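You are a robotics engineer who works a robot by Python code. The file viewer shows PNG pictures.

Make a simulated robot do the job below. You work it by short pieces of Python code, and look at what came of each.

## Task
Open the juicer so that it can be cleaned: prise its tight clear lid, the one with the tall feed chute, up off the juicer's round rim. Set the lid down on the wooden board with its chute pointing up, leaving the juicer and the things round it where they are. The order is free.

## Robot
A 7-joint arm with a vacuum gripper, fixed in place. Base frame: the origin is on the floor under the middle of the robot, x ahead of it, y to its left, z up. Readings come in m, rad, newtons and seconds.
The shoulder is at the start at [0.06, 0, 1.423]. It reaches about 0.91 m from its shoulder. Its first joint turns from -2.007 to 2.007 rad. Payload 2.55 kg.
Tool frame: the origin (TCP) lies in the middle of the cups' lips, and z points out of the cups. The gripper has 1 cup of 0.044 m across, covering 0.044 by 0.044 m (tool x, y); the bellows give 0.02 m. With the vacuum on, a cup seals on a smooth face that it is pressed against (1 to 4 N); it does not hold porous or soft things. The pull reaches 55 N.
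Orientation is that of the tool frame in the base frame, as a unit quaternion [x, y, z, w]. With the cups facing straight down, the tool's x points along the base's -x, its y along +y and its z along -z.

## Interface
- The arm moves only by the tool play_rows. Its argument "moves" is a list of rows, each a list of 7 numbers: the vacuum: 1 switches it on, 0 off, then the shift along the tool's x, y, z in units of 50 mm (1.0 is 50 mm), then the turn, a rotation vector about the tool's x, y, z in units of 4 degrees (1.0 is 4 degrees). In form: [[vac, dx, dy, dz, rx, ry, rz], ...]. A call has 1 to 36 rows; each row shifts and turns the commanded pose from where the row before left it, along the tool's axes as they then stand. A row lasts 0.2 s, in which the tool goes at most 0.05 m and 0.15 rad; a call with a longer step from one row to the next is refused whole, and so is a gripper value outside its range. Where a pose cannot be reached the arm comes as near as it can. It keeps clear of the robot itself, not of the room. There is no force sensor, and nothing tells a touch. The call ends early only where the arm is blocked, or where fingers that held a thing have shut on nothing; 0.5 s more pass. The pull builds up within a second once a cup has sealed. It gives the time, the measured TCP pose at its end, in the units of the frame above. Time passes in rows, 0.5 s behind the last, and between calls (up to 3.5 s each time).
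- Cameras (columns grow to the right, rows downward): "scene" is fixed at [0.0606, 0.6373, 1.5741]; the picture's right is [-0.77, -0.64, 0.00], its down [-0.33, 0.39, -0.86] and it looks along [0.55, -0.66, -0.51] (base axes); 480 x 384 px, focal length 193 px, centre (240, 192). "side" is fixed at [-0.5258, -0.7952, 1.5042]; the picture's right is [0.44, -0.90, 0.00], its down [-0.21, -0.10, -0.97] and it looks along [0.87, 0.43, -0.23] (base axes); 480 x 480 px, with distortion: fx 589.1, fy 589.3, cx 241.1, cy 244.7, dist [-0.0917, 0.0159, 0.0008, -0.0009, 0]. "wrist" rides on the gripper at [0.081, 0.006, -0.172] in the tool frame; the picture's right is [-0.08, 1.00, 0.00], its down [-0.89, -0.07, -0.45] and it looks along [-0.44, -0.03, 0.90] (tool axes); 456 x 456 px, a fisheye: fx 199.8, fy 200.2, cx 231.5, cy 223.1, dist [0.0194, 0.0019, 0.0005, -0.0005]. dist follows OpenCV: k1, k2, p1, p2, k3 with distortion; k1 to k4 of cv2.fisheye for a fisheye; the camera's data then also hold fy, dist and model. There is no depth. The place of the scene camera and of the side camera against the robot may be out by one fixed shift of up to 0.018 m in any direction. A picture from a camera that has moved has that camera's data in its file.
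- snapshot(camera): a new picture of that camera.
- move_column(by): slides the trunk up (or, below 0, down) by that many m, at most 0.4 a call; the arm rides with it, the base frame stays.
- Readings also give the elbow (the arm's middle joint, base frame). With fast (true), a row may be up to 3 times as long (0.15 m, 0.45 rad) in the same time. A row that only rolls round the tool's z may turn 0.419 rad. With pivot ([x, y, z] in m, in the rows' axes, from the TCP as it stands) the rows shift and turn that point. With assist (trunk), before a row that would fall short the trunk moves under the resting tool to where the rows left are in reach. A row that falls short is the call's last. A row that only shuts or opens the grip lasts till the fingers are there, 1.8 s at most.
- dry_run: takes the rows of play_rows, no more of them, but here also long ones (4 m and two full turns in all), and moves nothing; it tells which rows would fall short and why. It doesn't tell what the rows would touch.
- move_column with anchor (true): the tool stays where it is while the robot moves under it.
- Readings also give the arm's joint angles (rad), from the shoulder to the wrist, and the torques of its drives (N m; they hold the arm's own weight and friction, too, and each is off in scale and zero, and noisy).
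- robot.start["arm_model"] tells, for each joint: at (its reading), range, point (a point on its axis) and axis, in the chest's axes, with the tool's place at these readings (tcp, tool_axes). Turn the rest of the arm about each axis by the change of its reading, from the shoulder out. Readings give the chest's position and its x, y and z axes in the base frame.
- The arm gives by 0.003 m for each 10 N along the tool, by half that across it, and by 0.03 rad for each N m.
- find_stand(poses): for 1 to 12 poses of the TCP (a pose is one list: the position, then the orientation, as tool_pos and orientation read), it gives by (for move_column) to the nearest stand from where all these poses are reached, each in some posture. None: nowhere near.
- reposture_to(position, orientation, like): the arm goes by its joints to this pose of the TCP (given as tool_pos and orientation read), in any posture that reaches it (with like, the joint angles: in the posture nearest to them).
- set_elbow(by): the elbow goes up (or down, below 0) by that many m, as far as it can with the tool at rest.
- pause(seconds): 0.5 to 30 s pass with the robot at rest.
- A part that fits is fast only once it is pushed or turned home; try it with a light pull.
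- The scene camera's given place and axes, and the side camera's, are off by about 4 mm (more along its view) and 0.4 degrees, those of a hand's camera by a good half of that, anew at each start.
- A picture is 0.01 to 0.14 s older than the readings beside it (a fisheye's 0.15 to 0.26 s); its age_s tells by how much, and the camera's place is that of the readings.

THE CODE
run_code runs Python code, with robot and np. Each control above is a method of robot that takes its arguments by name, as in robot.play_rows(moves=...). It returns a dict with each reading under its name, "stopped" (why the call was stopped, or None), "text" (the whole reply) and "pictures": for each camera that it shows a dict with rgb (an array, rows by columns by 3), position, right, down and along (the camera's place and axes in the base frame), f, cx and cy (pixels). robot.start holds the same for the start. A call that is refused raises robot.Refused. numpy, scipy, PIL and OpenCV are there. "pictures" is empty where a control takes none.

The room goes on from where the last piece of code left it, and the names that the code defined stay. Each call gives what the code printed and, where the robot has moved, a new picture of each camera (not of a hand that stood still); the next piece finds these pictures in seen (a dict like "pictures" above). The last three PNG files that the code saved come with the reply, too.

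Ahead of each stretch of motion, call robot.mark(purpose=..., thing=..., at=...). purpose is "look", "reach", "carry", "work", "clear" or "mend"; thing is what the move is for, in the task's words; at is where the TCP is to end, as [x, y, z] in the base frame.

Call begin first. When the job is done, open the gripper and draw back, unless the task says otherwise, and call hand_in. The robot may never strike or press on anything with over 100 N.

Request:
begin()

```text
The code runs in /workdir/runs/start0.
time: 0.0
tool_pos: [0.3986, 0.0146, 1.3106]
orientation: [-0.001, 1.0, 0.0, -0.001]
joint angles: [-0.04, 0.169, -0.199, 2.21, 0.0, 0.96, 0.04]
joint torques: [0.04, -7.48, -6.55, -5.27, 0.01, -0.04, 0.07]
elbow: [0.1148, 0.0011, 1.7361]
trunk travel left (down, up): [-0.975, 0.015]
chest position: [-0.0002, 0.0017, 1.4222]
chest axes: [[1.0, 0.0, -0.0003], [0.0, 1.0, -0.0011], [0.0003, 0.0011, 1.0]]
at 0 s; pictures: scene, wrist, side
```

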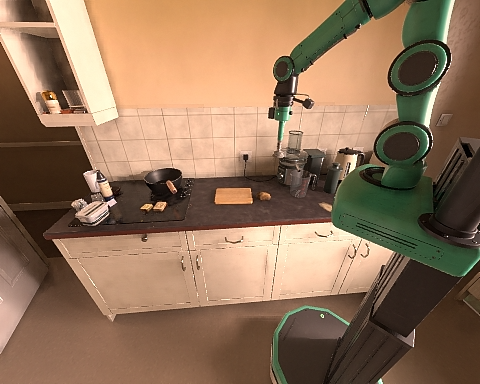

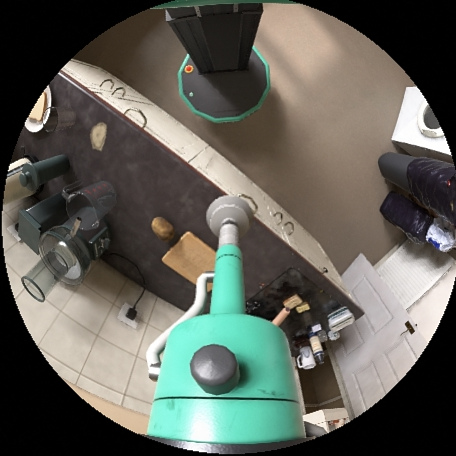

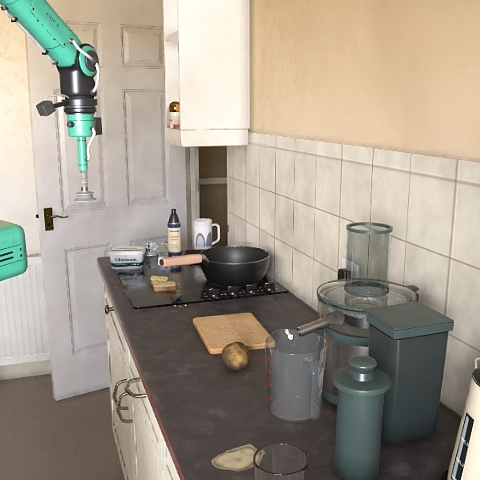

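```python
from PIL import Image
import cv2, json
st=robot.start
print({k:v for k,v in st.items() if k not in('pictures','text')})
for k,p in st['pictures'].items():
    print(k,{a:b for a,b in p.items() if a!='rgb'})
def crop(p,box,s,name):
    im=Image.fromarray(p['rgb'] if isinstance(p,dict) else p).crop(box); im=im.resize((im.width*s,im.height*s),Image.BICUBIC); im.save(name)
P0=st['pictures']
crop(P0['side'],(280,200,460,400),5,'a.png')
crop(P0['scene'],(250,110,350,210),9,'b.png')
crop(P0['wrist'],(0,170,140,320),6,'c.png')
```

```text
{'stopped': None, 'time': 0.0, 'tool_pos': [0.3986, 0.0146, 1.3106], 'orientation': [-0.001, 1.0, 0.0, -0.001], 'joint angles': [-0.04, 0.169, -0.199, 2.21, 0.0, 0.96, 0.04], 'joint torques': [0.04, -7.48, -6.55, -5.27, 0.01, -0.04, 0.07], 'elbow': [0.1148, 0.0011, 1.7361], 'trunk travel left (down, up)': [-0.975, 0.015], 'chest position': [-0.0002, 0.0017, 1.4222], 'chest axes': [[1.0, 0.0, -0.0003], [0.0, 1.0, -0.0011], [0.0003, 0.0011, 1.0]], 'arm_model': {'at': [-0.03962, 0.17017, -0.19914, 2.20976, -0.00035, 0.95993, 0.03979], 'range': [[-1.95477, 1.95477], [-0.31416, 2.70526], [-0.45379, 1.65806], [0.03491, 2.56563], [-2.86234, 2.86234], [-2.00713, 0.95993], [-3.00197, 3.00197]], 'point': [[0.0596, -0.0015, -0.0998], [0.0595, -0.0016, 0.0002], [0.086, -0.0007, 0.1549], [0.1171, 0.0004, 0.3127], [0.2205, 0.0045, 0.2841], [0.3967, 0.0116, 0.161], [0.3968, 0.0117, 0.091]], 'axis': [[0.0003, 0.0011, -1.0], [-0.0396, 0.9992, 0.0011], [-0.0396, 0.9992, 0.0011], [-0.0396, 0.9992, 0.0011], [0.8193, 0.0331, -0.5724], [-0.0398, 0.9992, 0.0008], [0.0013, 0.0008, -1.0]], 'slides': [False, False, False, False, False, False, False], 'tcp': [0.397, 0.0118, -0.112], 'tool_axes': [[-1.0, 0.0, -0.0013], [0.0, 1.0, 0.0008], [0.0013, 0.0008, -1.0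]]}}
scene {'position': array([0.0606, 0.6373, 1.5741]), 'right': array([-0.7657, -0.6432,  0.    ]), 'down': array([-0.3294,  0.3921, -0.8589]), 'along': array([ 0.5525, -0.6577, -0.5121]), 'f': 192.9, 'cx': 240.0, 'cy': 192.0, 'age_s': 0.089}
wrist {'position': array([0.3173, 0.0218, 1.483 ]), 'right': array([ 0.0774,  0.997 , -0.0012]), 'down': array([ 0.8921, -0.0687,  0.4466]), 'along': array([ 0.4452, -0.0356, -0.8948]), 'f': 199.8, 'cx': 231.5, 'cy': 223.1, 'fy': 200.2, 'dist': array([ 0.0194,  0.0019,  0.0005, -0.0005]), 'model': 'fisheye', 'age_s': 0.194}
side {'position': array([-0.5258, -0.7952,  1.5042]), 'right': array([ 0.444, -0.896,  0.   ]), 'down': array([-0.2058, -0.102 , -0.9733]), 'along': array([ 0.8721,  0.4321, -0.2297]), 'f': 589.1, 'cx': 241.1, 'cy': 244.7, 'fy': 589.3, 'dist': array([-0.0917,  0.0159,  0.0008, -0.0009,  0.    ]), 'model': 'radial', 'age_s': 0.081}
at 0 s; pictures: a.png, b.png, c.png
```

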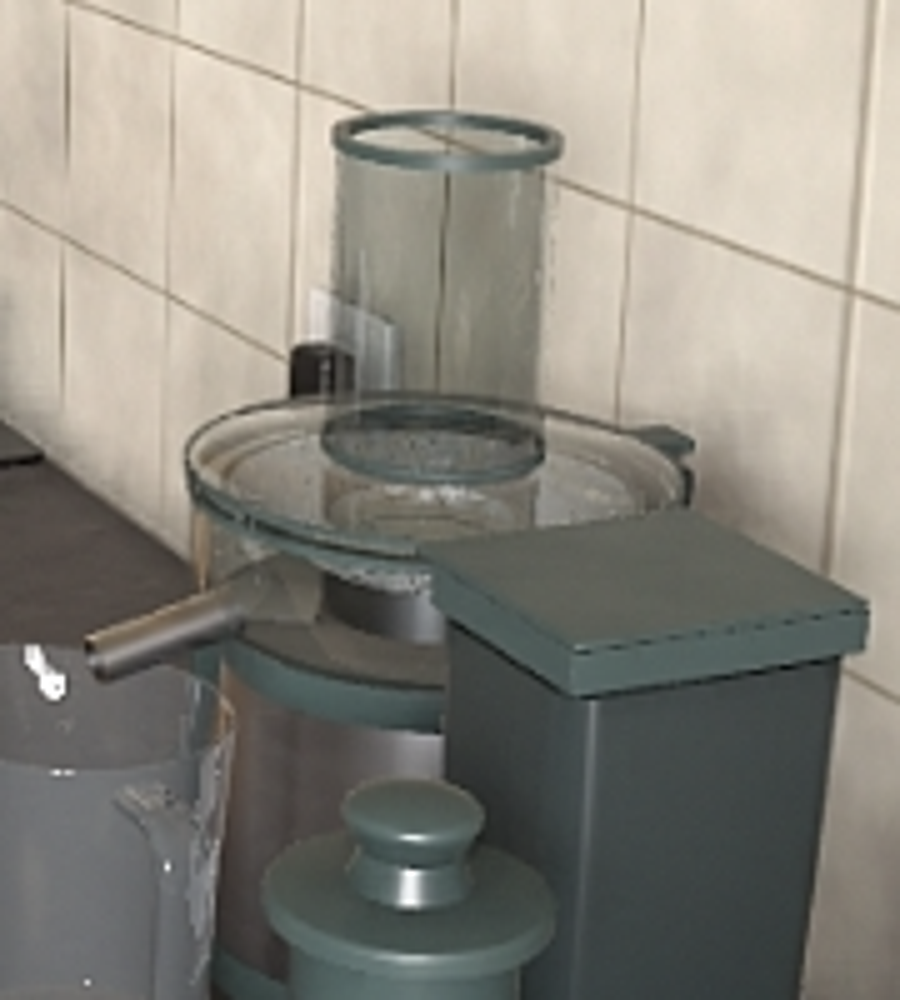

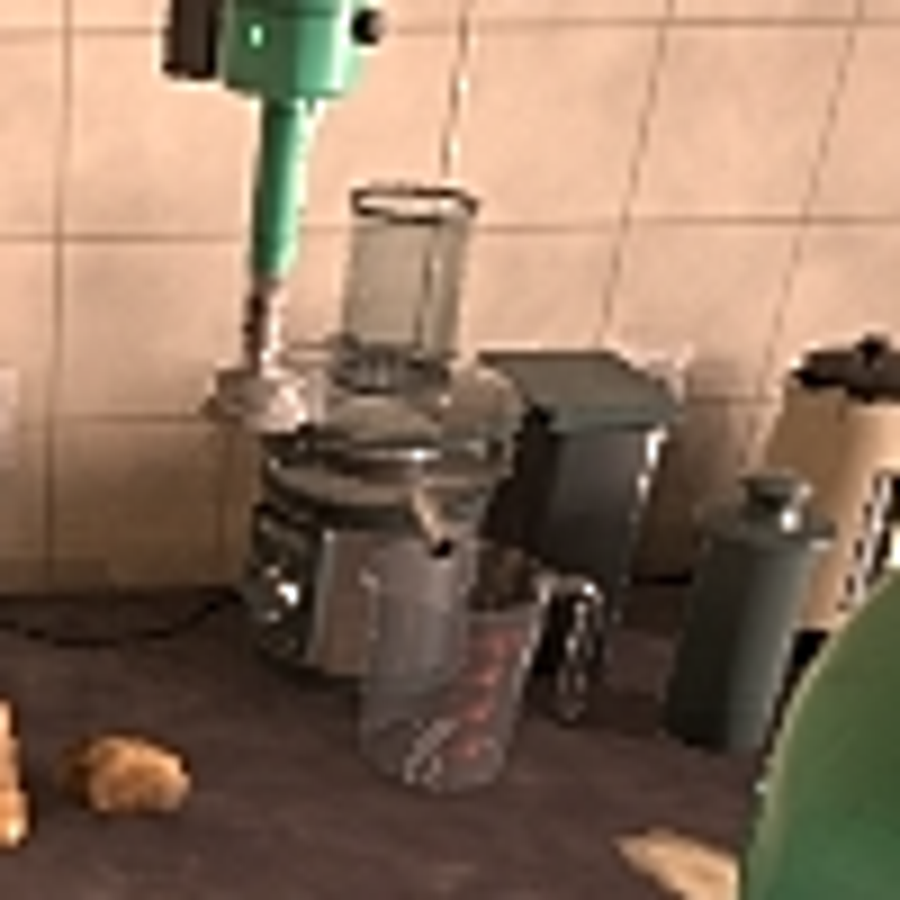

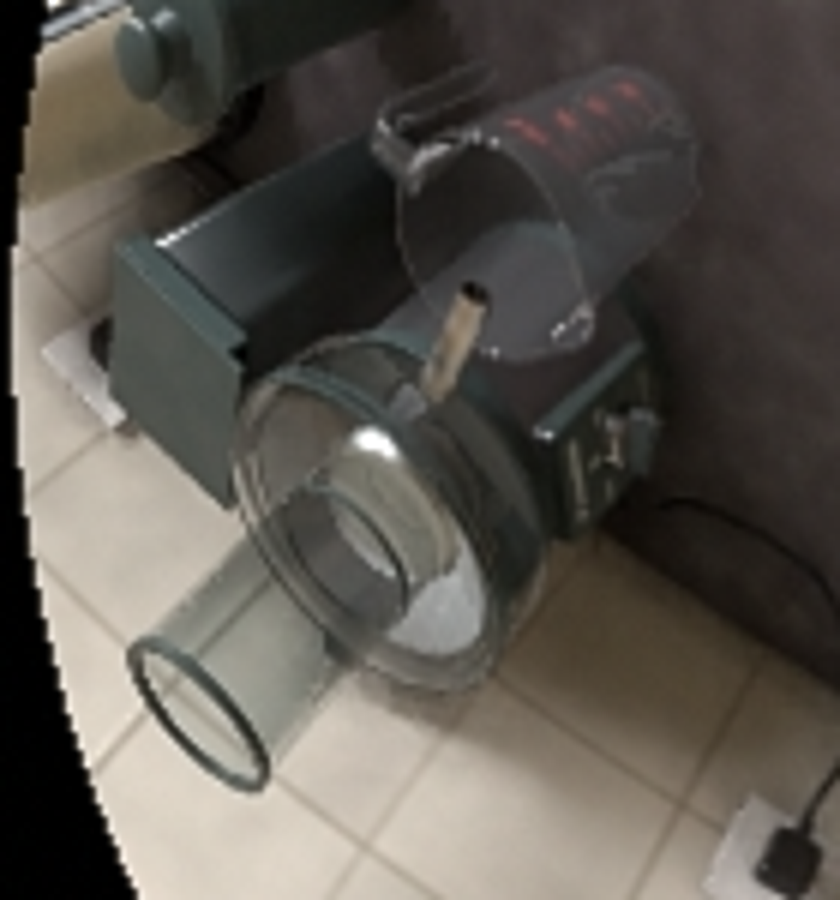

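```python
from scipy.spatial.transform import Rotation as R
from scipy.optimize import least_squares
def proj(p,X):
    X=np.atleast_2d(np.array(X,float))-p['position']
    x=X@p['right'];y=X@p['down'];z=X@p['along']
    fx=p['f'];fy=p.get('fy',fx);m=p.get('model')
    if m=='fisheye':
        r=np.hypot(x,y);th=np.arctan2(r,z);k=p['dist']
        td=th*(1+k[0]*th**2+k[1]*th**4+k[2]*th**6+k[3]*th**8)
        a=x/np.maximum(r,1e-9)*td;b=y/np.maximum(r,1e-9)*td
    else:
        a=x/z;b=y/z
        if m=='radial':
            k1,k2,p1,p2,k3=p['dist'];r2=a*a+b*b;d=1+k1*r2+k2*r2**2+k3*r2**3
            a,b=a*d+2*p1*a*b+p2*(r2+2*a*a),b*d+p1*(r2+2*b*b)+2*p2*a*b
    return np.c_[fx*a+p['cx'],fy*b+p['cy']]
def ray(p,uv):
    fx=p['f'];fy=p.get('fy',fx);m=p.get('model')
    a=(uv[0]-p['cx'])/fx;b=(uv[1]-p['cy'])/fy
    if m=='fisheye':
        td=np.hypot(a,b);th=td;k=p['dist']
        for _ in range(20): th=td/(1+k[0]*th**2+k[1]*th**4+k[2]*th**6+k[3]*th**8)
        v=np.array([a/td*np.sin(th),b/td*np.sin(th),np.cos(th)])
    elif m=='radial':
        q=cv2.undistortPoints(np.array([[[a,b]]],float),np.eye(3),np.array(p['dist']))[0,0];v=np.array([q[0],q[1],1])
    else: v=np.array([a,b,1])
    d=v[0]*p['right']+v[1]*p['down']+v[2]*p['along']
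    return d/np.linalg.norm(d)
def tri(obs):
    A=np.zeros((3,3));B=np.zeros(3)
    for p,uv in obs:
        d=ray(p,uv);M=np.eye(3)-np.outer(d,d);A+=M;B+=M@p['position']
    X=np.linalg.solve(A,B)
    return X,[np.round(proj(p,X)[0]-uv,1) for p,uv in obs]
def onz(p,uv,z):
    d=ray(p,uv);return p['position']+d*(z-p['position'][2])/d[2]
S,C,W=P0['side'],P0['scene'],P0['wrist']
fa=lambda u,v:(280+u/5-.5,200+v/5-.5)
fb=lambda u,v:(250+u/9-.5,110+v/9-.5)
fc=lambda u,v:(u/6-.5,170+v/6-.5)
print('chute top',tri([(S,fa(447,138)),(C,fb(414,202)),(W,fc(199,713))]))
print('chute base',tri([(S,fa(432,445)),(C,fb(392,367)),(W,fc(345,568))]))
print('spout',tri([(S,fa(94,657)),(C,fb(441,547)),(W,fc(474,294))]))
print('pusher knob',tri([(S,fa(414,808)),(C,fb(776,485)),(W,fc(138,57))]))
print('tcp', proj(S,st['tool_pos']),proj(C,st['tool_pos']),proj(W,st['tool_pos']))
crop(S,(20,40,140,220),5,'a.png')
crop(S,(170,290,300,390),7,'b.png')
crop(W,(130,180,290,340),6,'c.png')
```

```text
chute top (array([ 0.58018226, -0.52102888,  1.27307161]), [array([-1.2,  1.8]), array([0.2, 1.2]), array([-2. ,  3.6])])
chute base (array([ 0.58136709, -0.5218729 ,  1.15365631]), [array([-0.6, -0.7]), array([-0.2,  1.3]), array([-1.8,  1.6])])
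spout (array([ 0.47774717, -0.41858722,  1.08088898]), [array([-1.3,  0.3]), array([0.4, 0.8]), array([-1. ,  2.4])])
pusher knob (array([ 0.3201795 , -0.58523409,  1.11431011]), [array([-1.8,  0.8]), array([0.1, 0.9]), array([-1.8,  2. ])])
tcp [[ 87.3993428  203.56355441]] [[277.38429896 157.92279422]] [[230.7888577  218.93158856]]
at 0 s; pictures: a.png, b.png, c.png
```

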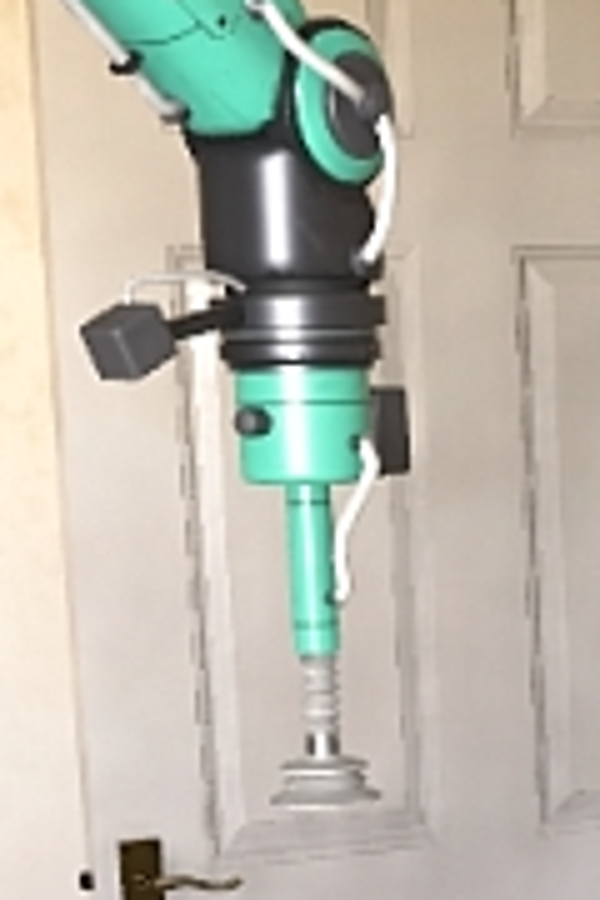

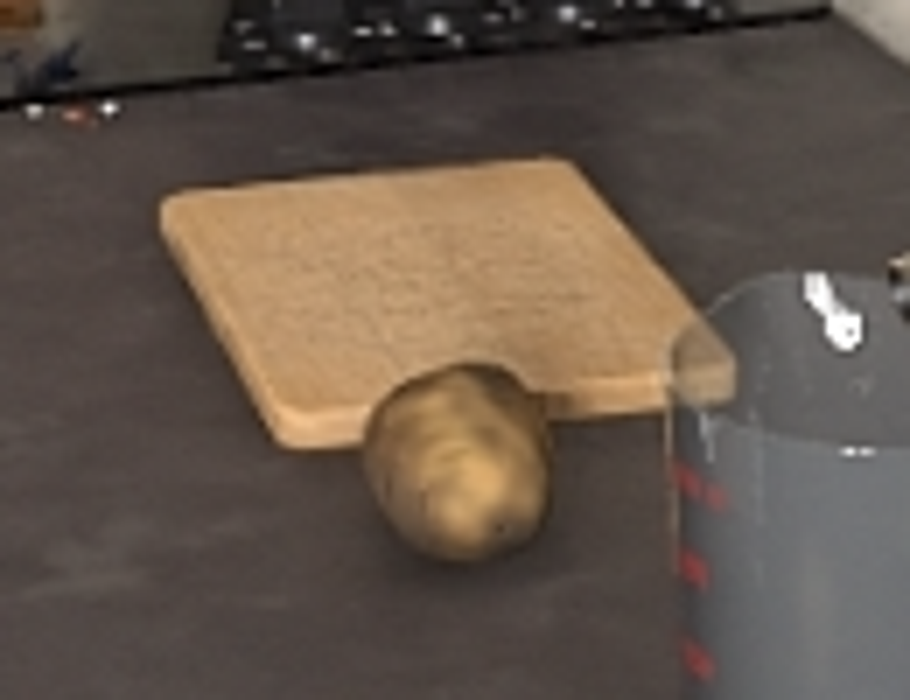

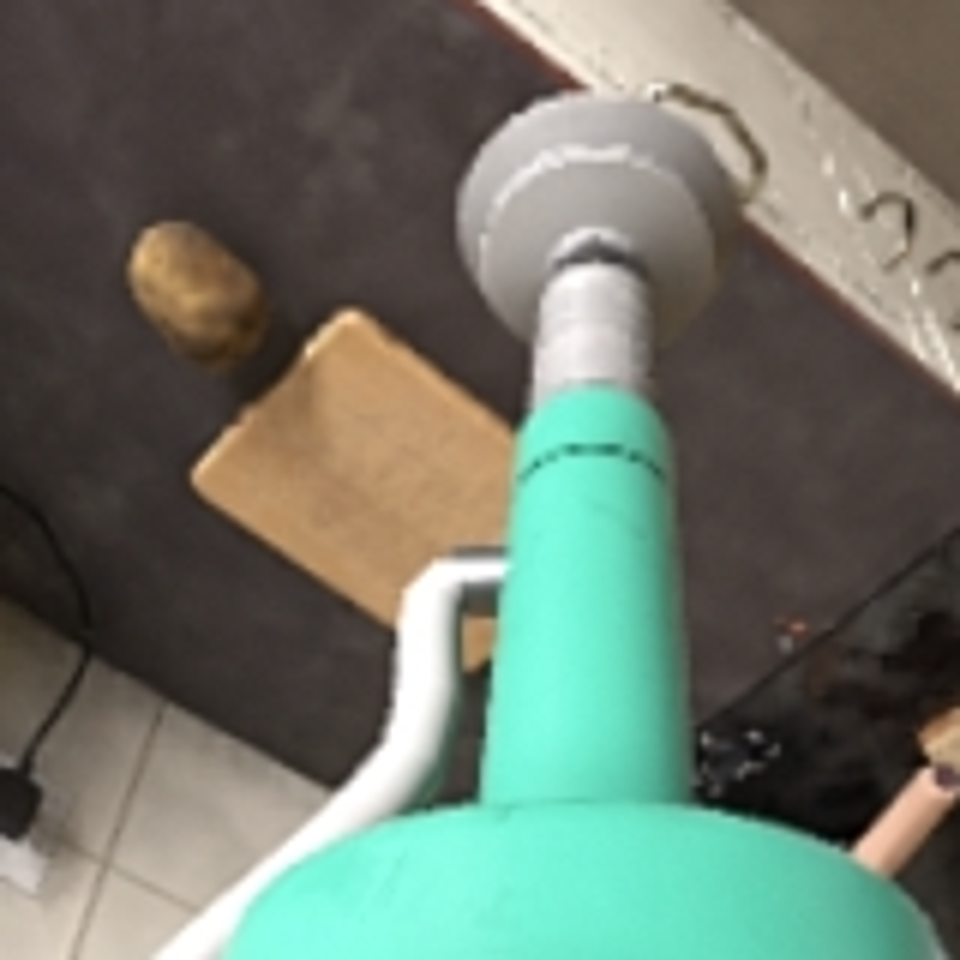

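```python
def crop2(p,box,s,name,pts=(),gain=1.0,grid=0):
    im=Image.fromarray(p['rgb']).crop(box); im=im.resize((im.width*s,im.height*s),Image.LANCZOS)
    a=np.array(im).astype(float); a=np.clip(255*(a/255)**(1/gain),0,255).astype(np.uint8)
    cols=[(255,0,0),(0,255,0),(0,80,255),(255,255,0),(255,0,255),(0,255,255)]
    for i,X in enumerate(pts):
        for u,v in proj(p,X):
            cv2.circle(a,(int((u+.5-box[0])*s),int((v+.5-box[1])*s)),1,cols[i%6],-1)
    Image.fromarray(a).save(name)
crop2(S,(310,265,430,345),10,'a.png')
crop2(C,(270,125,320,180),18,'b.png',gain=1.3)
crop2(W,(15,215,105,310),11,'c.png',gain=1.4)
```

```text
at 0 s; pictures: a.png, b.png, c.png
```

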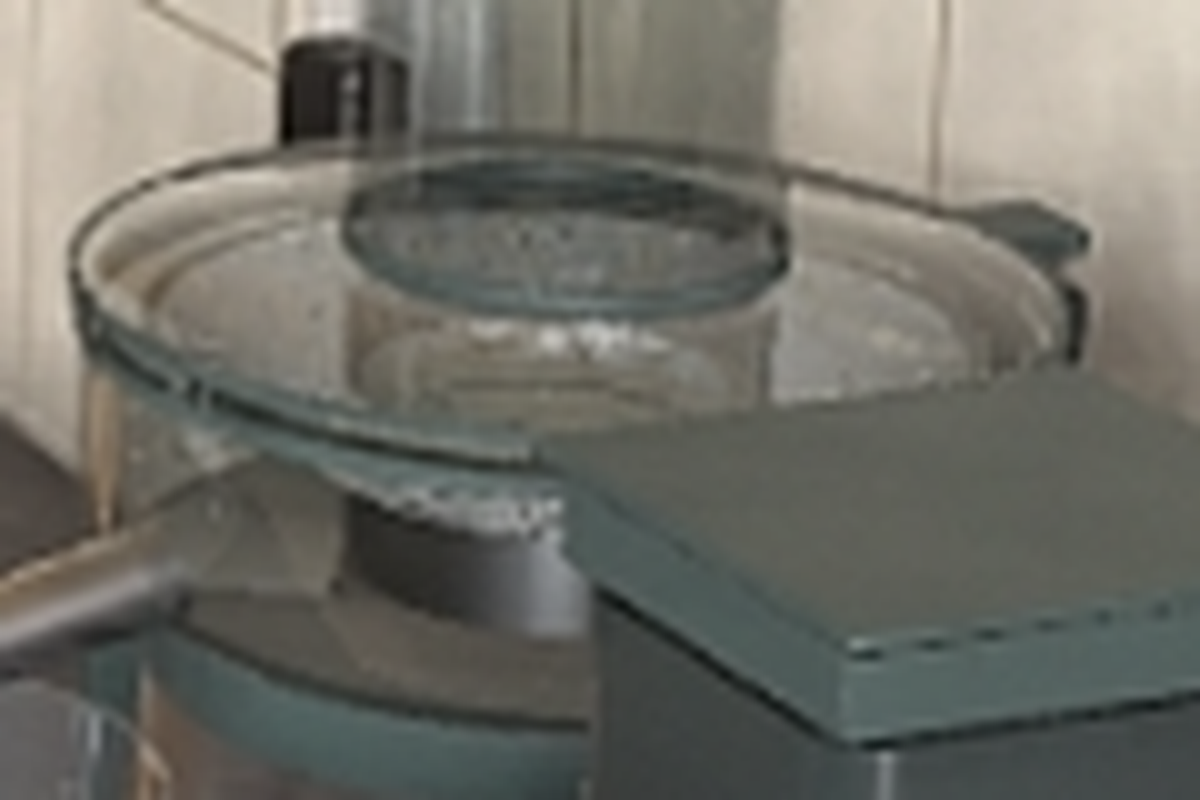

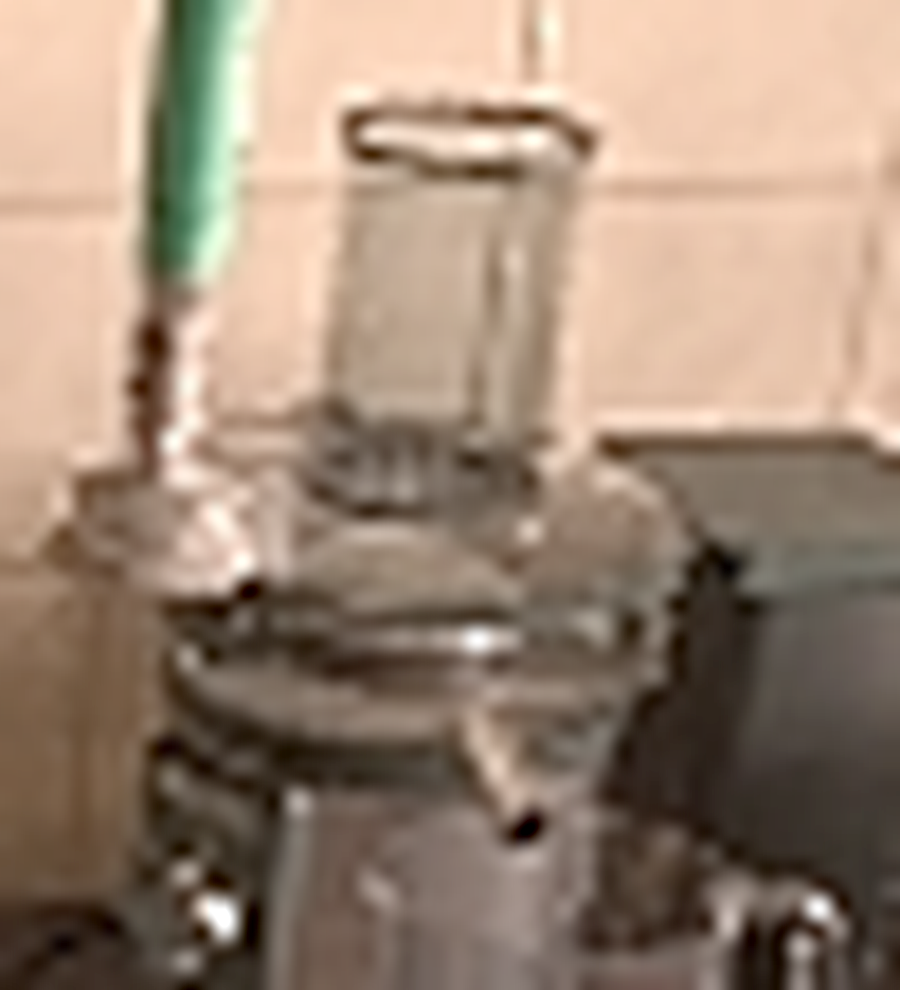

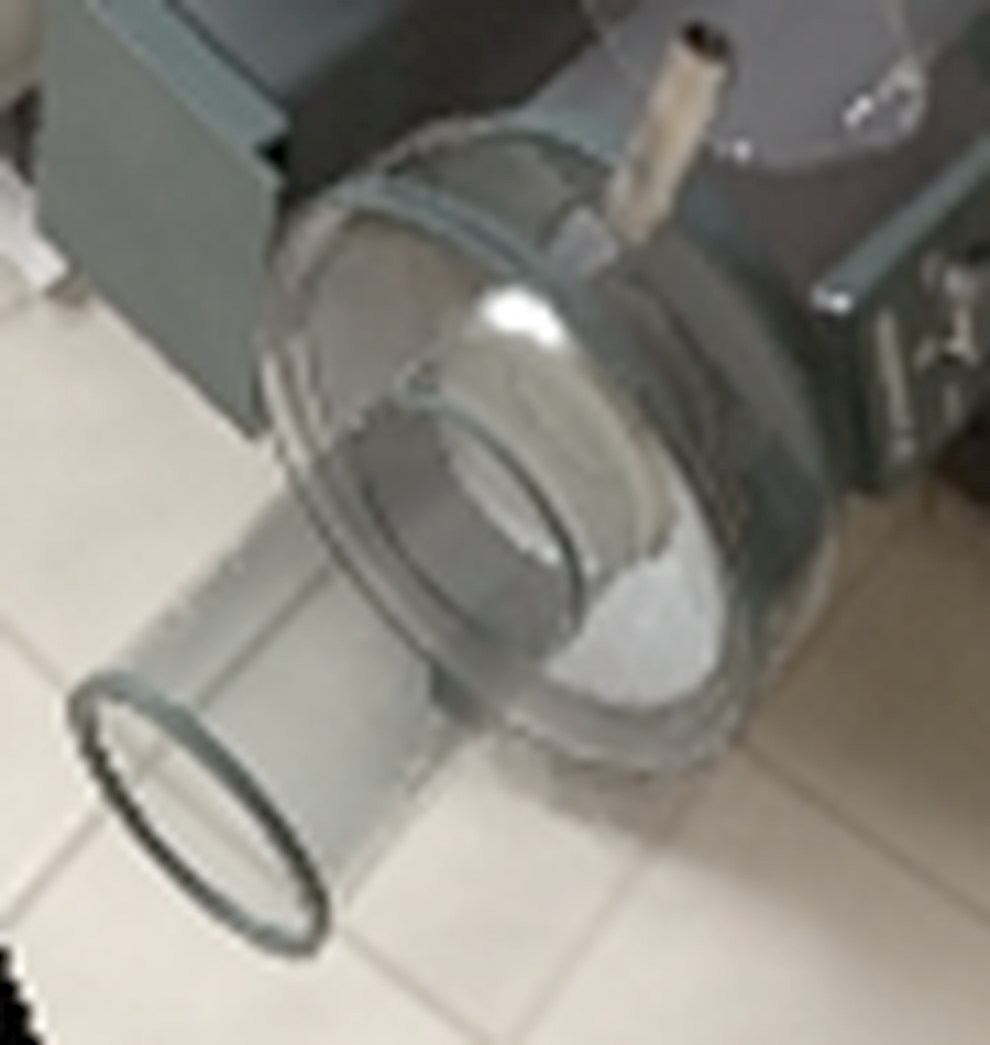

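```python
crop2(S,(335,212,405,247),14,'a.png')
crop2(C,(205,140,295,215),12,'b.png',gain=1.1)
crop2(W,(140,190,260,310),9,'c.png',gain=1.1)
```

```text
at 0 s; pictures: a.png, b.png, c.png
```

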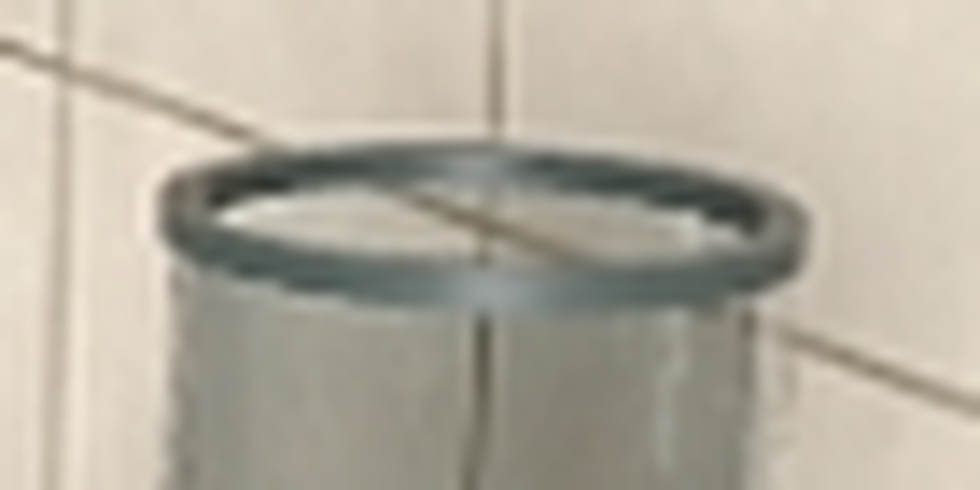

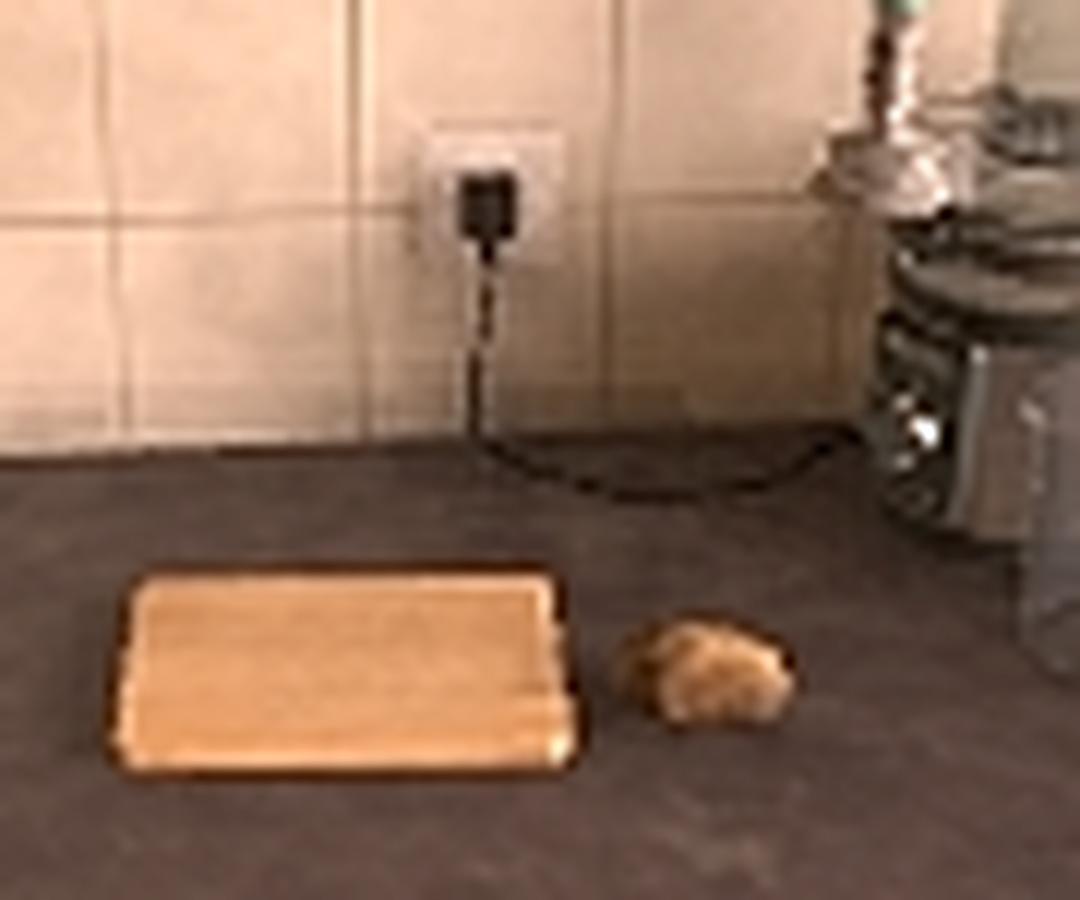

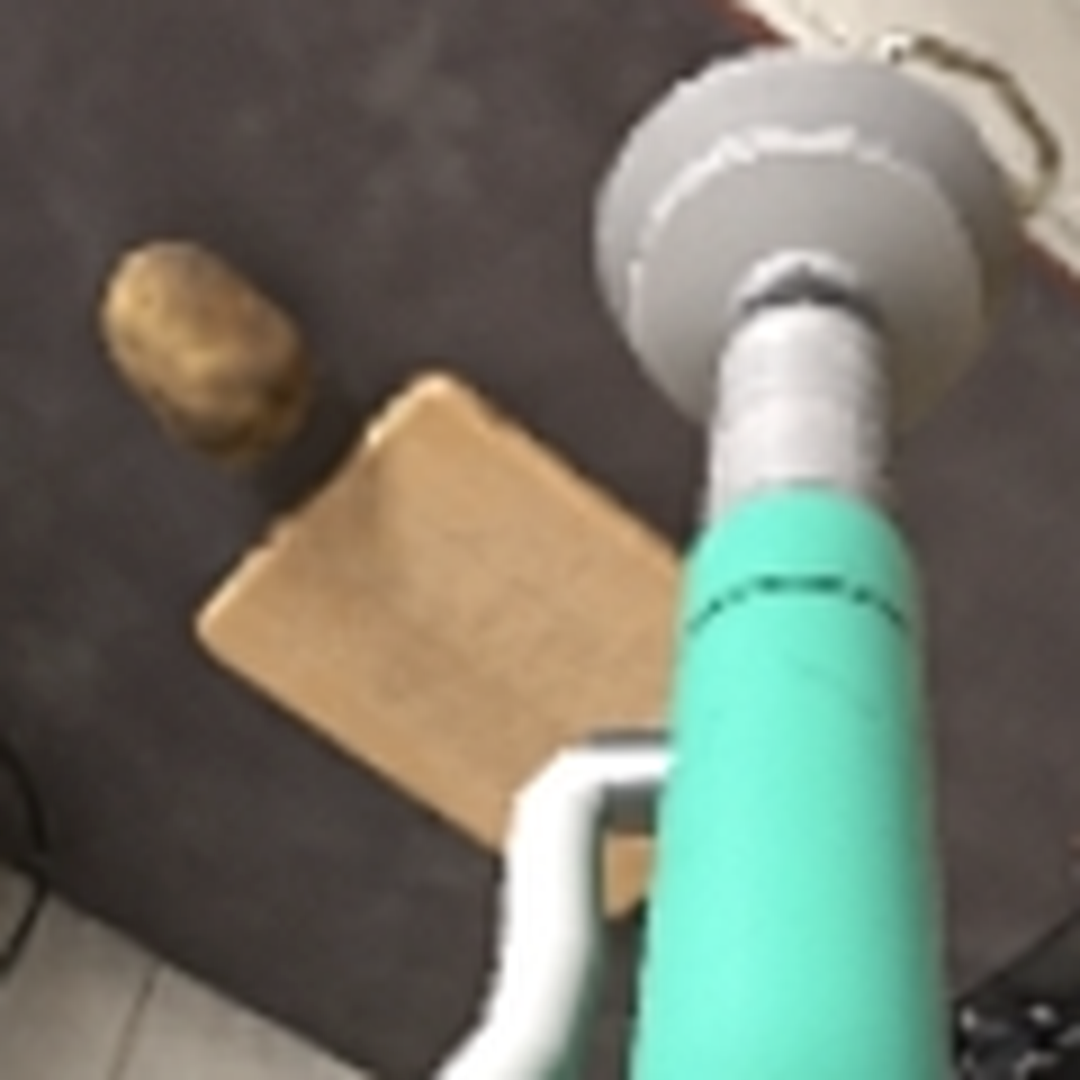

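```python
def mk(x0,y0,s): return lambda L:np.array([(x0+u/s-.5,y0+v/s-.5) for u,v in L])
def adj(p,dp,dr,local=False):
    q=dict(p);M=np.array([p['right'],p['down'],p['along']]).T
    M2=M@R.from_rotvec(dr).as_matrix()
    q['position']=p['position']+(M@dp if local else dp);q['right'],q['down'],q['along']=M2.T
    return q
def circ(c,r,n=180):
    t=np.linspace(0,2*np.pi,n+1);return np.c_[c[0]+r*np.cos(t),c[1]+r*np.sin(t),np.full(n+1,c[2])]
def dcurve(U,pts):
    A=U[:-1];D=U[1:]-A;o=[]
    for q in pts:
        t=np.clip(((q-A)*D).sum(1)/(D*D).sum(1),0,1);E=q-(A+t[:,None]*D);d=np.hypot(*E.T);i=d.argmin()
        o.append(d[i]*np.sign(D[i,0]*E[i,1]-D[i,1]*E[i,0]))
    return np.array(o)
pics={'S0':('S',S),'C0':('C',C),'W0':('W',W)}
sA=mk(310,265,10);cA=mk(270,125,18);wA=mk(15,215,11);sT=mk(335,212,14);cB=mk(205,140,12);wB=mk(140,190,9);sB=mk(170,290,7)
pt_obs={'spout':[('S0',fa(94,657)),('C0',cA([(523,825)])[0]),('W0',wA([(706,43)])[0])],
 'knob':[('S0',fa(414,808)),('C0',fb(776,485)),('W0',fc(138,57))],
 'b1':[('S0',sB([(280,415)])[0]),('C0',cB([(577,742)])[0]),('W0',wB([(437,385)])[0])],
 'b2':[('S0',sB([(742,366)])[0]),('C0',cB([(552,572)])[0]),('W0',wB([(190,635)])[0])],
 'b3':[('S0',sB([(562,155)])[0]),('C0',cB([(135,575)])[0]),('W0',wB([(620,925)])[0])],
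 'b4':[('S0',sB([(155,195)])[0]),('C0',cB([(112,745)])[0])],
 'pot':[('S0',sB([(457,462)])[0]),('C0',cB([(705,672)])[0]),('W0',wB([(207,350)])[0])],
 'tab':[('S0',sA([(1030,222)])[0]),('W0',wA([(452,697)])[0])],
}
fix_obs=[('S0',np.array(st['tool_pos']),mk(20,40,5)([(325,798)])[0]),('C0',np.array(st['tool_pos']),cA([(150,548)])[0])]
fixc=[('W0',circ(st['tool_pos'],.022),wB([(596,230),(625,140),(700,72),(810,48),(930,82),(1000,160),(1025,240)]))]
c_obs={'lid':[('S0',sA([(72,262),(100,215),(160,177),(250,150),(400,134),(560,135),(700,150),(830,177),(940,209),(1020,252),(1066,310),(90,305),(150,362),(250,410),(370,443),(480,460)])),
   ('W0',wA([(260,330),(278,250),(335,192),(400,192),(500,240),(600,330),(690,455),(742,580),(745,680),(710,745),(640,775),(550,755),(450,690),(360,592),(290,470)]))],
 'ctop':[('S0',sT([(180,208),(260,172),(480,162),(700,192),(788,238),(700,284),(480,288),(260,256)])),
   ('W0',wA([(82,712),(110,686),(190,728),(275,815),(318,905),(295,945),(220,905),(130,810)])),
   ('C0',cA([(347,130),(450,113),(590,143),(470,168)]))],
 'cbase':[('S0',sA([(347,232),(400,188),(560,168),(700,188),(783,252),(740,290),(600,310),(450,294),(375,265)])),
   ('W0',wA([(430,402),(500,450),(560,530),(580,600),(560,650),(500,652),(420,590),(355,500),(352,430)]))]}
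cinit={'lid':[.57,-.51,1.15,.097],'ctop':[.58,-.52,1.27,.042],'cbase':[.58,-.52,1.153,.042]}
def bundle():
    global cam,PT,CI,xs
    pk=list(pt_obs);ck=list(c_obs)
    x0=np.r_[np.zeros(21),np.concatenate([tri([(pics[a][1],b) for a,b in pt_obs[k]])[0] for k in pk]),np.concatenate([cinit[k] for k in ck])]
    def camf(x):
        def f(t,p):
            if t=='S': return adj(p,x[0:3]+x[3:6],x[6:9])
            if t=='C': return adj(p,x[0:3]+x[9:12],x[12:15])
            return adj(p,x[15:18],x[18:21],True)
        return f
    sig=np.r_[[.009]*3,[.004]*3,[.006]*3,[.004]*3,[.006]*3,[.002]*3,[.004]*3]
    def res(x,show=False):
        f=camf(x);cs={k:f(*v) for k,v in pics.items()};r=[x[:21]/sig];i=21
        for k in pk:
            for a,b in pt_obs[k]:
                e=proj(cs[a],x[i:i+3])[0]-b;r.append(e/.7)
                if show:print(k,a,e.round(1),end='; ')
            i+=3
        for a,X,b in fix_obs:
            e=proj(cs[a],X)[0]-b;r.append(e/.5)
            if show:print('tcp',a,e.round(1))
        for a,X,b in fixc:
            e=dcurve(proj(cs[a],X),b);r.append(e/.7)
            if show:print('cup',a,e.round(1))
        for k in ck:
            for a,b in c_obs[k]:
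                e=dcurve(proj(cs[a],circ(x[i:i+3],x[i+3])),b);r.append(e/.7)
                if show:print(k,a,e.round(1))
            i+=4
        return np.concatenate(r)
    s=least_squares(res,x0,x_scale=.01,loss='soft_l1');x=s.x;xs=x;res(x,True)
    sd=np.sqrt(np.diag(np.linalg.inv(s.jac.T@s.jac)))
    cam=camf(x);i=21;PT={};CI={}
    print(x[:21].round(4))
    for k in pk:PT[k]=x[i:i+3];print(k,PT[k].round(4),sd[i:i+3].round(4));i+=3
    for k in ck:CI[k]=x[i:i+4];print(k,CI[k].round(4),sd[i:i+4].round(4));i+=4
np.set_printoptions(suppress=True,linewidth=160)
bundle()
```

```text
spout S0 [-0.  0.]; spout C0 [ 0.3 -0.1]; spout W0 [0.1 0.1]; knob S0 [-0.1  0.2]; knob C0 [ 0.1 -0.1]; knob W0 [-0.2  0.3]; b1 S0 [-0.1  0.1]; b1 C0 [-0.4 -0.4]; b1 W0 [-0.1 -0.1]; b2 S0 [ 0.1 -0.1]; b2 C0 [0.  0.1]; b2 W0 [ 0.1 -0.1]; b3 S0 [-0. -0.]; b3 C0 [0.1 0.5]; b3 W0 [-0.1  0.3]; b4 S0 [ 0.  -0.1]; b4 C0 [0.  0.2]; pot S0 [ 0.1 -0.1]; pot C0 [0.  0.2]; pot W0 [ 0. -0.]; tab S0 [-0.1  0.1]; tab W0 [-0.2  0.2]; tcp S0 [ 0.  -0.1]
tcp C0 [-0. -0.]
cup W0 [ 0.6  0.4  0.1 -0.2 -0.   0.1  1. ]
lid S0 [-0.7 -0.1  0.6  0.9  0.6  0.5  0.2 -0.   0.2 -0.  -0.3 -1.2 -0.1  0.8  1.2  1.3]
lid W0 [-0.8 -1.5 -0.2  0.5  0.8  0.8  0.5 -0.  -1.1 -1.4  0.1  0.8  0.8  0.5  0. ]
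ctop S0 [-0.   0.3  0.2 -0.1  0.1  0.4 -0.1 -0.4]
ctop W0 [ 0.1 -0.2  0.2  0.5 -0.  -0.2 -0.3 -0.2]
ctop C0 [-0.1 -0.1  0.1 -0.2]
cbase S0 [-0.2 -0.4  0.  -0.  -1.1 -0.   0.4  0.5  0.3]
cbase W0 [-0.4 -0.1  0.1 -0.1  0.2  0.8  0.5  1.   0.1]
[ 0.0016  0.0022 -0.0023  0.0012 -0.0001  0.0009 -0.0098  0.0035  0.0106 -0.0009  0.0006 -0.0013 -0.0102  0.0017 -0.0022  0.0013  0.0022  0.0008  0.0003
  0.0006 -0.0008]
spout [ 0.479  -0.4224  1.0682] [0.0026 0.0025 0.0028]
knob [ 0.3201 -0.5888  1.1039] [0.0028 0.0031 0.0029]
b1 [ 0.6211 -0.1435  0.9219] [0.0033 0.0022 0.0036]
b2 [ 0.7303 -0.27    0.9205] [0.0041 0.0025 0.0041]
b3 [ 0.906  -0.1166  0.917 ] [0.0061 0.0026 0.005 ]
b4 [0.7934 0.0082 0.919 ] [0.0058 0.0032 0.0045]
pot [ 0.5966 -0.2244  0.9304] [0.0031 0.0023 0.0035]
tab [ 0.6587 -0.6042  1.1283] [0.0041 0.0035 0.0034]
lid [ 0.5821 -0.5256  1.128   0.0988] [0.003  0.0029 0.0027 0.0009]
ctop [ 0.5845 -0.5257  1.2606  0.0417] [0.0029 0.0028 0.0023 0.0008]
cbase [ 0.5822 -0.5266  1.1385  0.0442] [0.0029 0.0029 0.0027 0.0009]
at 0 s; pictures: none, as the robot has not moved
```

```python
cen=np.array([.5828,-.526,0]);sh=np.array([.0596,0,0])
u=(cen-sh)/np.linalg.norm(cen-sh);print(u,np.linalg.norm(cen-sh))
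def ori(u,lean):
    a=np.radians(lean);z=u*np.sin(a)+np.array([0,0,-np.cos(a)]);y=u*np.cos(a)+np.array([0,0,np.sin(a)])
    return R.from_matrix(np.c_[np.cross(y,z),y,z])
g=cen-.073*u+[0,0,1.133]
for lean in (0,4,6,7,8,9,10,12,15):
    r=robot.find_stand(poses=[list(g)+list(ori(u,lean).as_quat())]);print(lean,r['text'] if isinstance(r,dict) else r)
bc=np.mean([PT[k] for k in('b1','b2','b3','b4')],0);print(bc)
ub=bc-sh;ub[2]=0;print(np.linalg.norm(ub));ub/=np.linalg.norm(ub)
for lean in (0,2,4,6,8):
    r=robot.find_stand(poses=[list(bc-.073*ub+[0,0,.025])+list(ori(ub,lean).as_quat())]);print(lean,r['text'] if isinstance(r,dict) else r)
print([m for m in dir(robot) if not m.startswith('_')])
```

```text
[ 0.70521721 -0.70899131  0.        ] 0.7418990766943979
0 by: None
4 by: None
6 by: None
7 by: None
8 by: None
9 by: None
10 by: None
12 by: None
15 by: 0.0
[ 0.76268808 -0.13048175  0.91959049]
0.7150932403468045
0 by: None
2 by: None
4 by: None
6 by: None
8 by: None
['Refused', 'start']
at 0 s; pictures: scene, wrist, side
```

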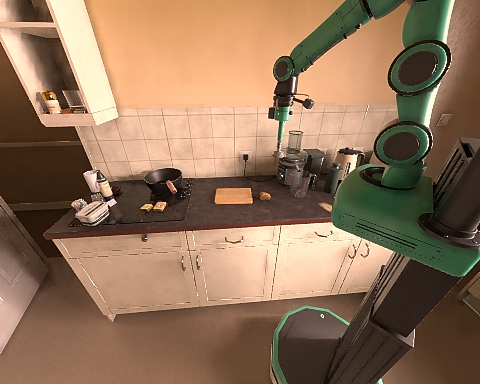

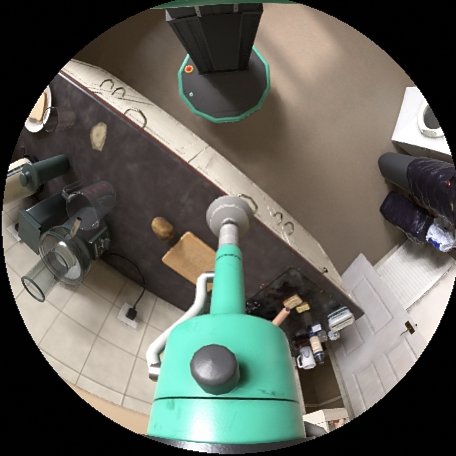

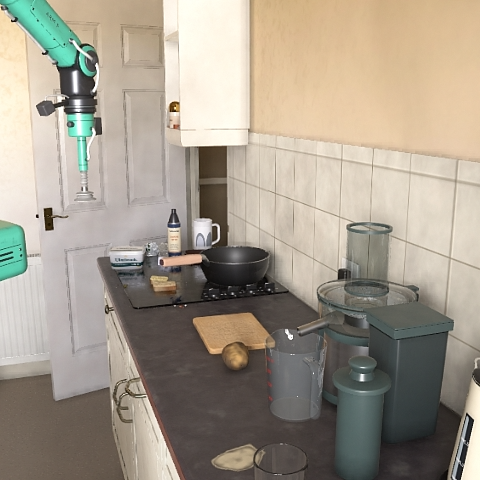

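```python
from scipy.spatial.transform import Slerp
def rows_of(p0,R0,poses,vac):
    rows=[]
    for i,(p,Q) in enumerate(poses):
        v=vac[i] if hasattr(vac,'__len__') else vac
        rows.append([float(v)]+list(map(float,R0.inv().apply(p-p0)/.05))+list(map(float,np.degrees((R0.inv()*Q).as_rotvec())/4)))
        p0,R0=p,Q
    return rows
def ease(n,a=.3):
    t=(np.arange(n)+.5)/n;v=np.minimum(1,np.minimum(t,1-t)/a);return np.cumsum(v)/v.sum()
def line(p0,R0,p1,R1,n,e=True):
    sl=Slerp([0,1],R.concatenate([R0,R1]));ss=np.clip(ease(n) if e else np.arange(1,n+1)/n,0,1)
    return [(p0+(p1-p0)*s,sl(s)) for s in ss]
cp=np.array(st['tool_pos']);cR=R.from_quat(st['orientation'])
Z=np.array([0,0,1.])
for lean in (11,12,13,14,15,16,17):
    pre=g-.04*u+.06*Z
    ps=line(cp,cR,pre,ori(u,15),22)+line(pre,ori(u,15),g,ori(u,lean),4,False)+line(g,ori(u,lean),g+.06*Z,ori(u,lean),6,False)
    r=robot.dry_run(moves=rows_of(cp,cR,ps,0));print(lean,r['text'])
```

```text
11 would fall short: row 27, 28, 29, 30, 31, 32 (row 27: joint 6 at its end (1 is at the shoulder); short by 0.01 m and 0.0 rad; no clear posture reaches the last pose from here; it does with the tool turned by [0.0, -0.262, 0.035] rad about the base axes; with assist the robot looks for a place from which the rows are in reach)
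12 would fall short: row 29, 30, 31, 32 (row 29: joint 6 at its end (1 is at the shoulder); short by 0.004 m and 0.0 rad; no clear posture reaches the last pose from here; it does with the tool turned by [0.0, -0.262, 0.035] rad about the base axes; with assist the robot looks for a place from which the rows are in reach)
13 every row is in reach
14 every row is in reach
15 every row is in reach
16 every row is in reach
17 every row is in reach
at 0 s; pictures: scene, wrist, side
```

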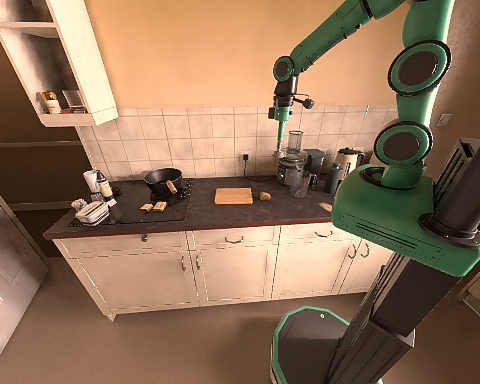

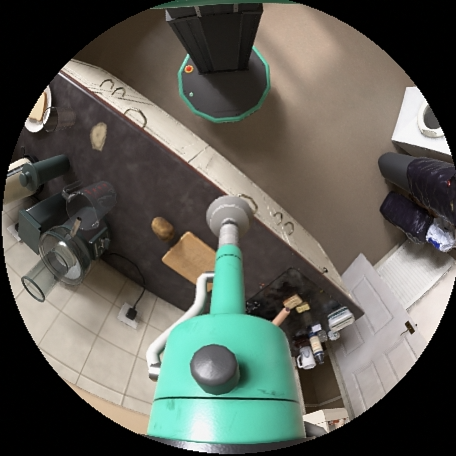

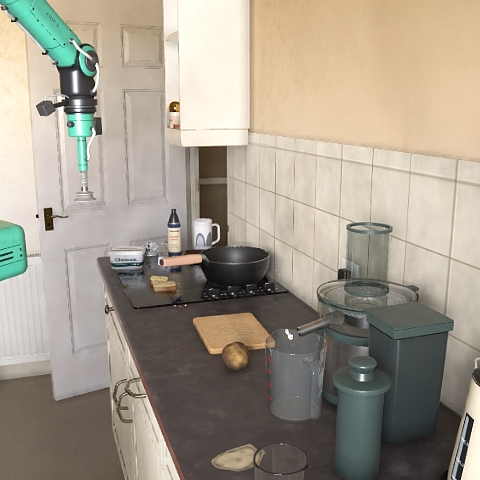

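```python
am=st['arm_model'];AT=np.array(am['at']);RG=np.array(am['range'])
def fk(q):
    p=np.array(am['tcp']);M=np.array(am['tool_axes']).T
    for i in range(6,-1,-1):
        ax=np.array(am['axis'][i]);Q=R.from_rotvec(ax/np.linalg.norm(ax)*(q[i]-AT[i]));o=np.array(am['point'][i])
        p=o+Q.apply(p-o);M=Q.as_matrix()@M
    return p,M
from scipy.optimize import minimize
def minlean(p,cz):
    t=p-np.array([-.0002,.0017,cz])
    q0=np.array([.75,1.2,0,.9,0,.9,0])
    s=minimize(lambda q:fk(q)[1][2,2],q0,bounds=RG,constraints={'type':'eq','fun':lambda q:fk(q)[0]-t},method='SLSQP')
    return round(np.degrees(np.arccos(-s.fun)),1),s.x.round(2)
for cz in(1.4222,1.437):
    for dz in (-.01,0,.03,.06,.09): print(cz,dz,minlean(g+dz*Z,cz))
for cz in (1.42,1.38,1.34,1.3): print('board',cz,minlean(bc-.073*ub+.025*Z,cz))
for lean in (8,9,10):
    ps=line(cp,cR,pre,ori(u,13),22)+line(pre,ori(u,13),g,ori(u,lean),4,False)+line(g,ori(u,lean),g-.01*Z,ori(u,lean),1,False)
    r=robot.dry_run(moves=rows_of(cp,cR,ps,0));print(lean,r['text'])
```

```text
1.4222 -0.01 (np.float64(11.3), array([ 0.79,  1.37, -0.22,  0.84, -0.  ,  0.96, -0.  ]))
1.4222 0 (np.float64(11.6), array([ 0.79,  1.35, -0.22,  0.86, -0.  ,  0.96, -0.  ]))
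1.4222 0.03 (np.float64(12.6), array([ 0.79,  1.27, -0.23,  0.92, -0.  ,  0.96, -0.  ]))
1.4222 0.06 (np.float64(13.9), array([ 0.79,  1.2 , -0.23,  0.97, -0.  ,  0.96, -0.  ]))
1.4222 0.09 (np.float64(15.4), array([ 0.79,  1.13, -0.22,  1.01, -0.  ,  0.96, -0.  ]))
1.437 -0.01 (np.float64(11.0), array([ 0.79,  1.41, -0.22,  0.8 , -0.  ,  0.96, -0.  ]))
1.437 0 (np.float64(11.2), array([ 0.79,  1.39, -0.22,  0.82, -0.  ,  0.96, -0.  ]))
1.437 0.03 (np.float64(12.1), array([ 0.79,  1.31, -0.23,  0.89, -0.  ,  0.96, -0.  ]))
1.437 0.06 (np.float64(13.2), array([ 0.79,  1.23, -0.22,  0.94, -0.  ,  0.96, -0.  ]))
1.437 0.09 (np.float64(14.6), array([ 0.79,  1.16, -0.22,  0.99, -0.  ,  0.96, -0.  ]))
board 1.42 (np.float64(8.6), array([ 0.18,  1.88, -0.22,  0.38, -0.  ,  0.96, -0.  ]))
board 1.38 (np.float64(6.8), array([ 0.18,  1.72, -0.22,  0.57, -0.  ,  0.96, -0.  ]))
board 1.34 (np.float64(6.3), array([ 0.18,  1.58, -0.22,  0.71, -0.  ,  0.96, -0.  ]))
board 1.3 (np.float64(6.6), array([ 0.18,  1.46, -0.22,  0.83, -0.  ,  0.96, -0.  ]))
8 would fall short: row 25, 26, 27 (row 25: joint 6 at its end (1 is at the shoulder); short by 0.011 m and 0.017 rad; no clear posture reaches the last pose from here; it does with the tool turned by [0.0, -0.262, 0.017] rad about the base axes; with assist the robot looks for a place from which the rows are in reach)
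9 would fall short: row 26, 27 (row 26: joint 3, 6 at its end (1 is at the shoulder); short by 0.019 m and 0.035 rad; no clear posture reaches the last pose from here; it does with the tool turned by [0.0, -0.262, 0.035] rad about the base axes; with assist the robot looks for a place from which the rows are in reach)
10 would fall short: row 26, 27 (row 26: joint 6 at its end (1 is at the shoulder); short by 0.014 m and 0.017 rad; no clear posture reaches the last pose from here; it does with the tool turned by [0.0, -0.262, 0.035] rad about the base axes; with assist the robot looks for a place from which the rows are in reach)
at 0 s; pictures: scene, wrist, side
```

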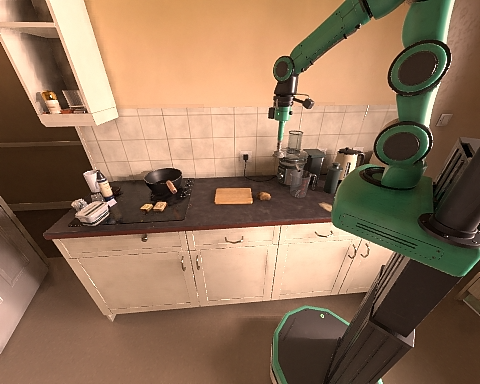

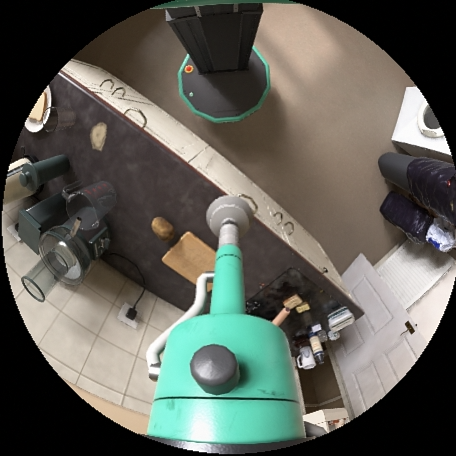

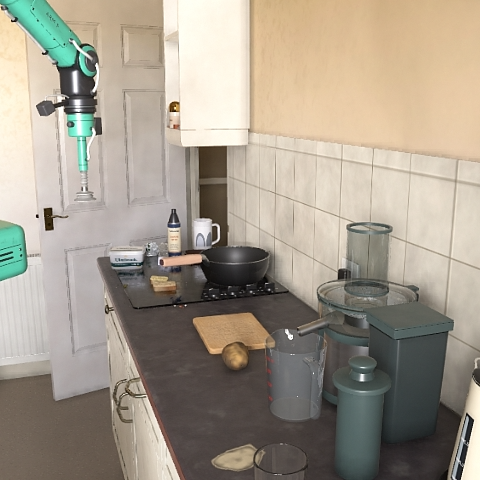

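```python
def azim(p):
    d=np.array([p[0]-sh[0],p[1]-sh[1],0]);return d/np.linalg.norm(d)
def show(r):
    print({k:r[k] for k in('stopped','time','tool_pos','orientation','joint angles','joint torques','chest position')})
    print('err',(np.array(r['tool_pos'])-cp).round(4),np.degrees((R.from_quat(r['orientation'])*cR.inv()).as_rotvec()).round(2))
log=[]
def go(ps,vac,**kw):
    global cp,cR
    r=robot.play_rows(moves=rows_of(cp,cR,ps,vac),**kw);cp,cR=ps[-1];log.append(r);show(r);return r
pre=g-.025*u+.05*Z
roll0=(ori(azim(cp),0).inv()*cR).as_rotvec();print(np.degrees(roll0))
ps=[]
for s in ease(24,.25):
    p=cp+(pre-cp)*s;ps.append((p,ori(azim(p),12.5*s)*R.from_rotvec(roll0*(1-s))))
rw=np.array(rows_of(cp,cR,ps,0));print(np.linalg.norm(rw[:,1:4],axis=1).max(),np.linalg.norm(rw[:,4:],axis=1).max())
d=robot.dry_run(moves=rw.tolist());print(d['text'])
if d['text'].startswith('every'):
    robot.mark(purpose='reach',thing="the juicer's clear lid",at=[float(x) for x in g])
    r=go(ps,0)
```

```text
[  0.08755707   0.09140913 -87.64847795]
0.5571977329295998 2.1645620457365435
every row is in reach
Traceback (most recent call last):
  File "code9", line 20, in <module>
    r=go(ps,0)
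  File "code9", line 10, in go
    r=robot.play_rows(moves=rows_of(cp,cR,ps,vac),**kw);cp,cR=ps[-1];log.append(r);show(r);return r
Refused: row 7 steps farther than a row can; nothing moved
at 0 s; pictures: scene, wrist, side
```

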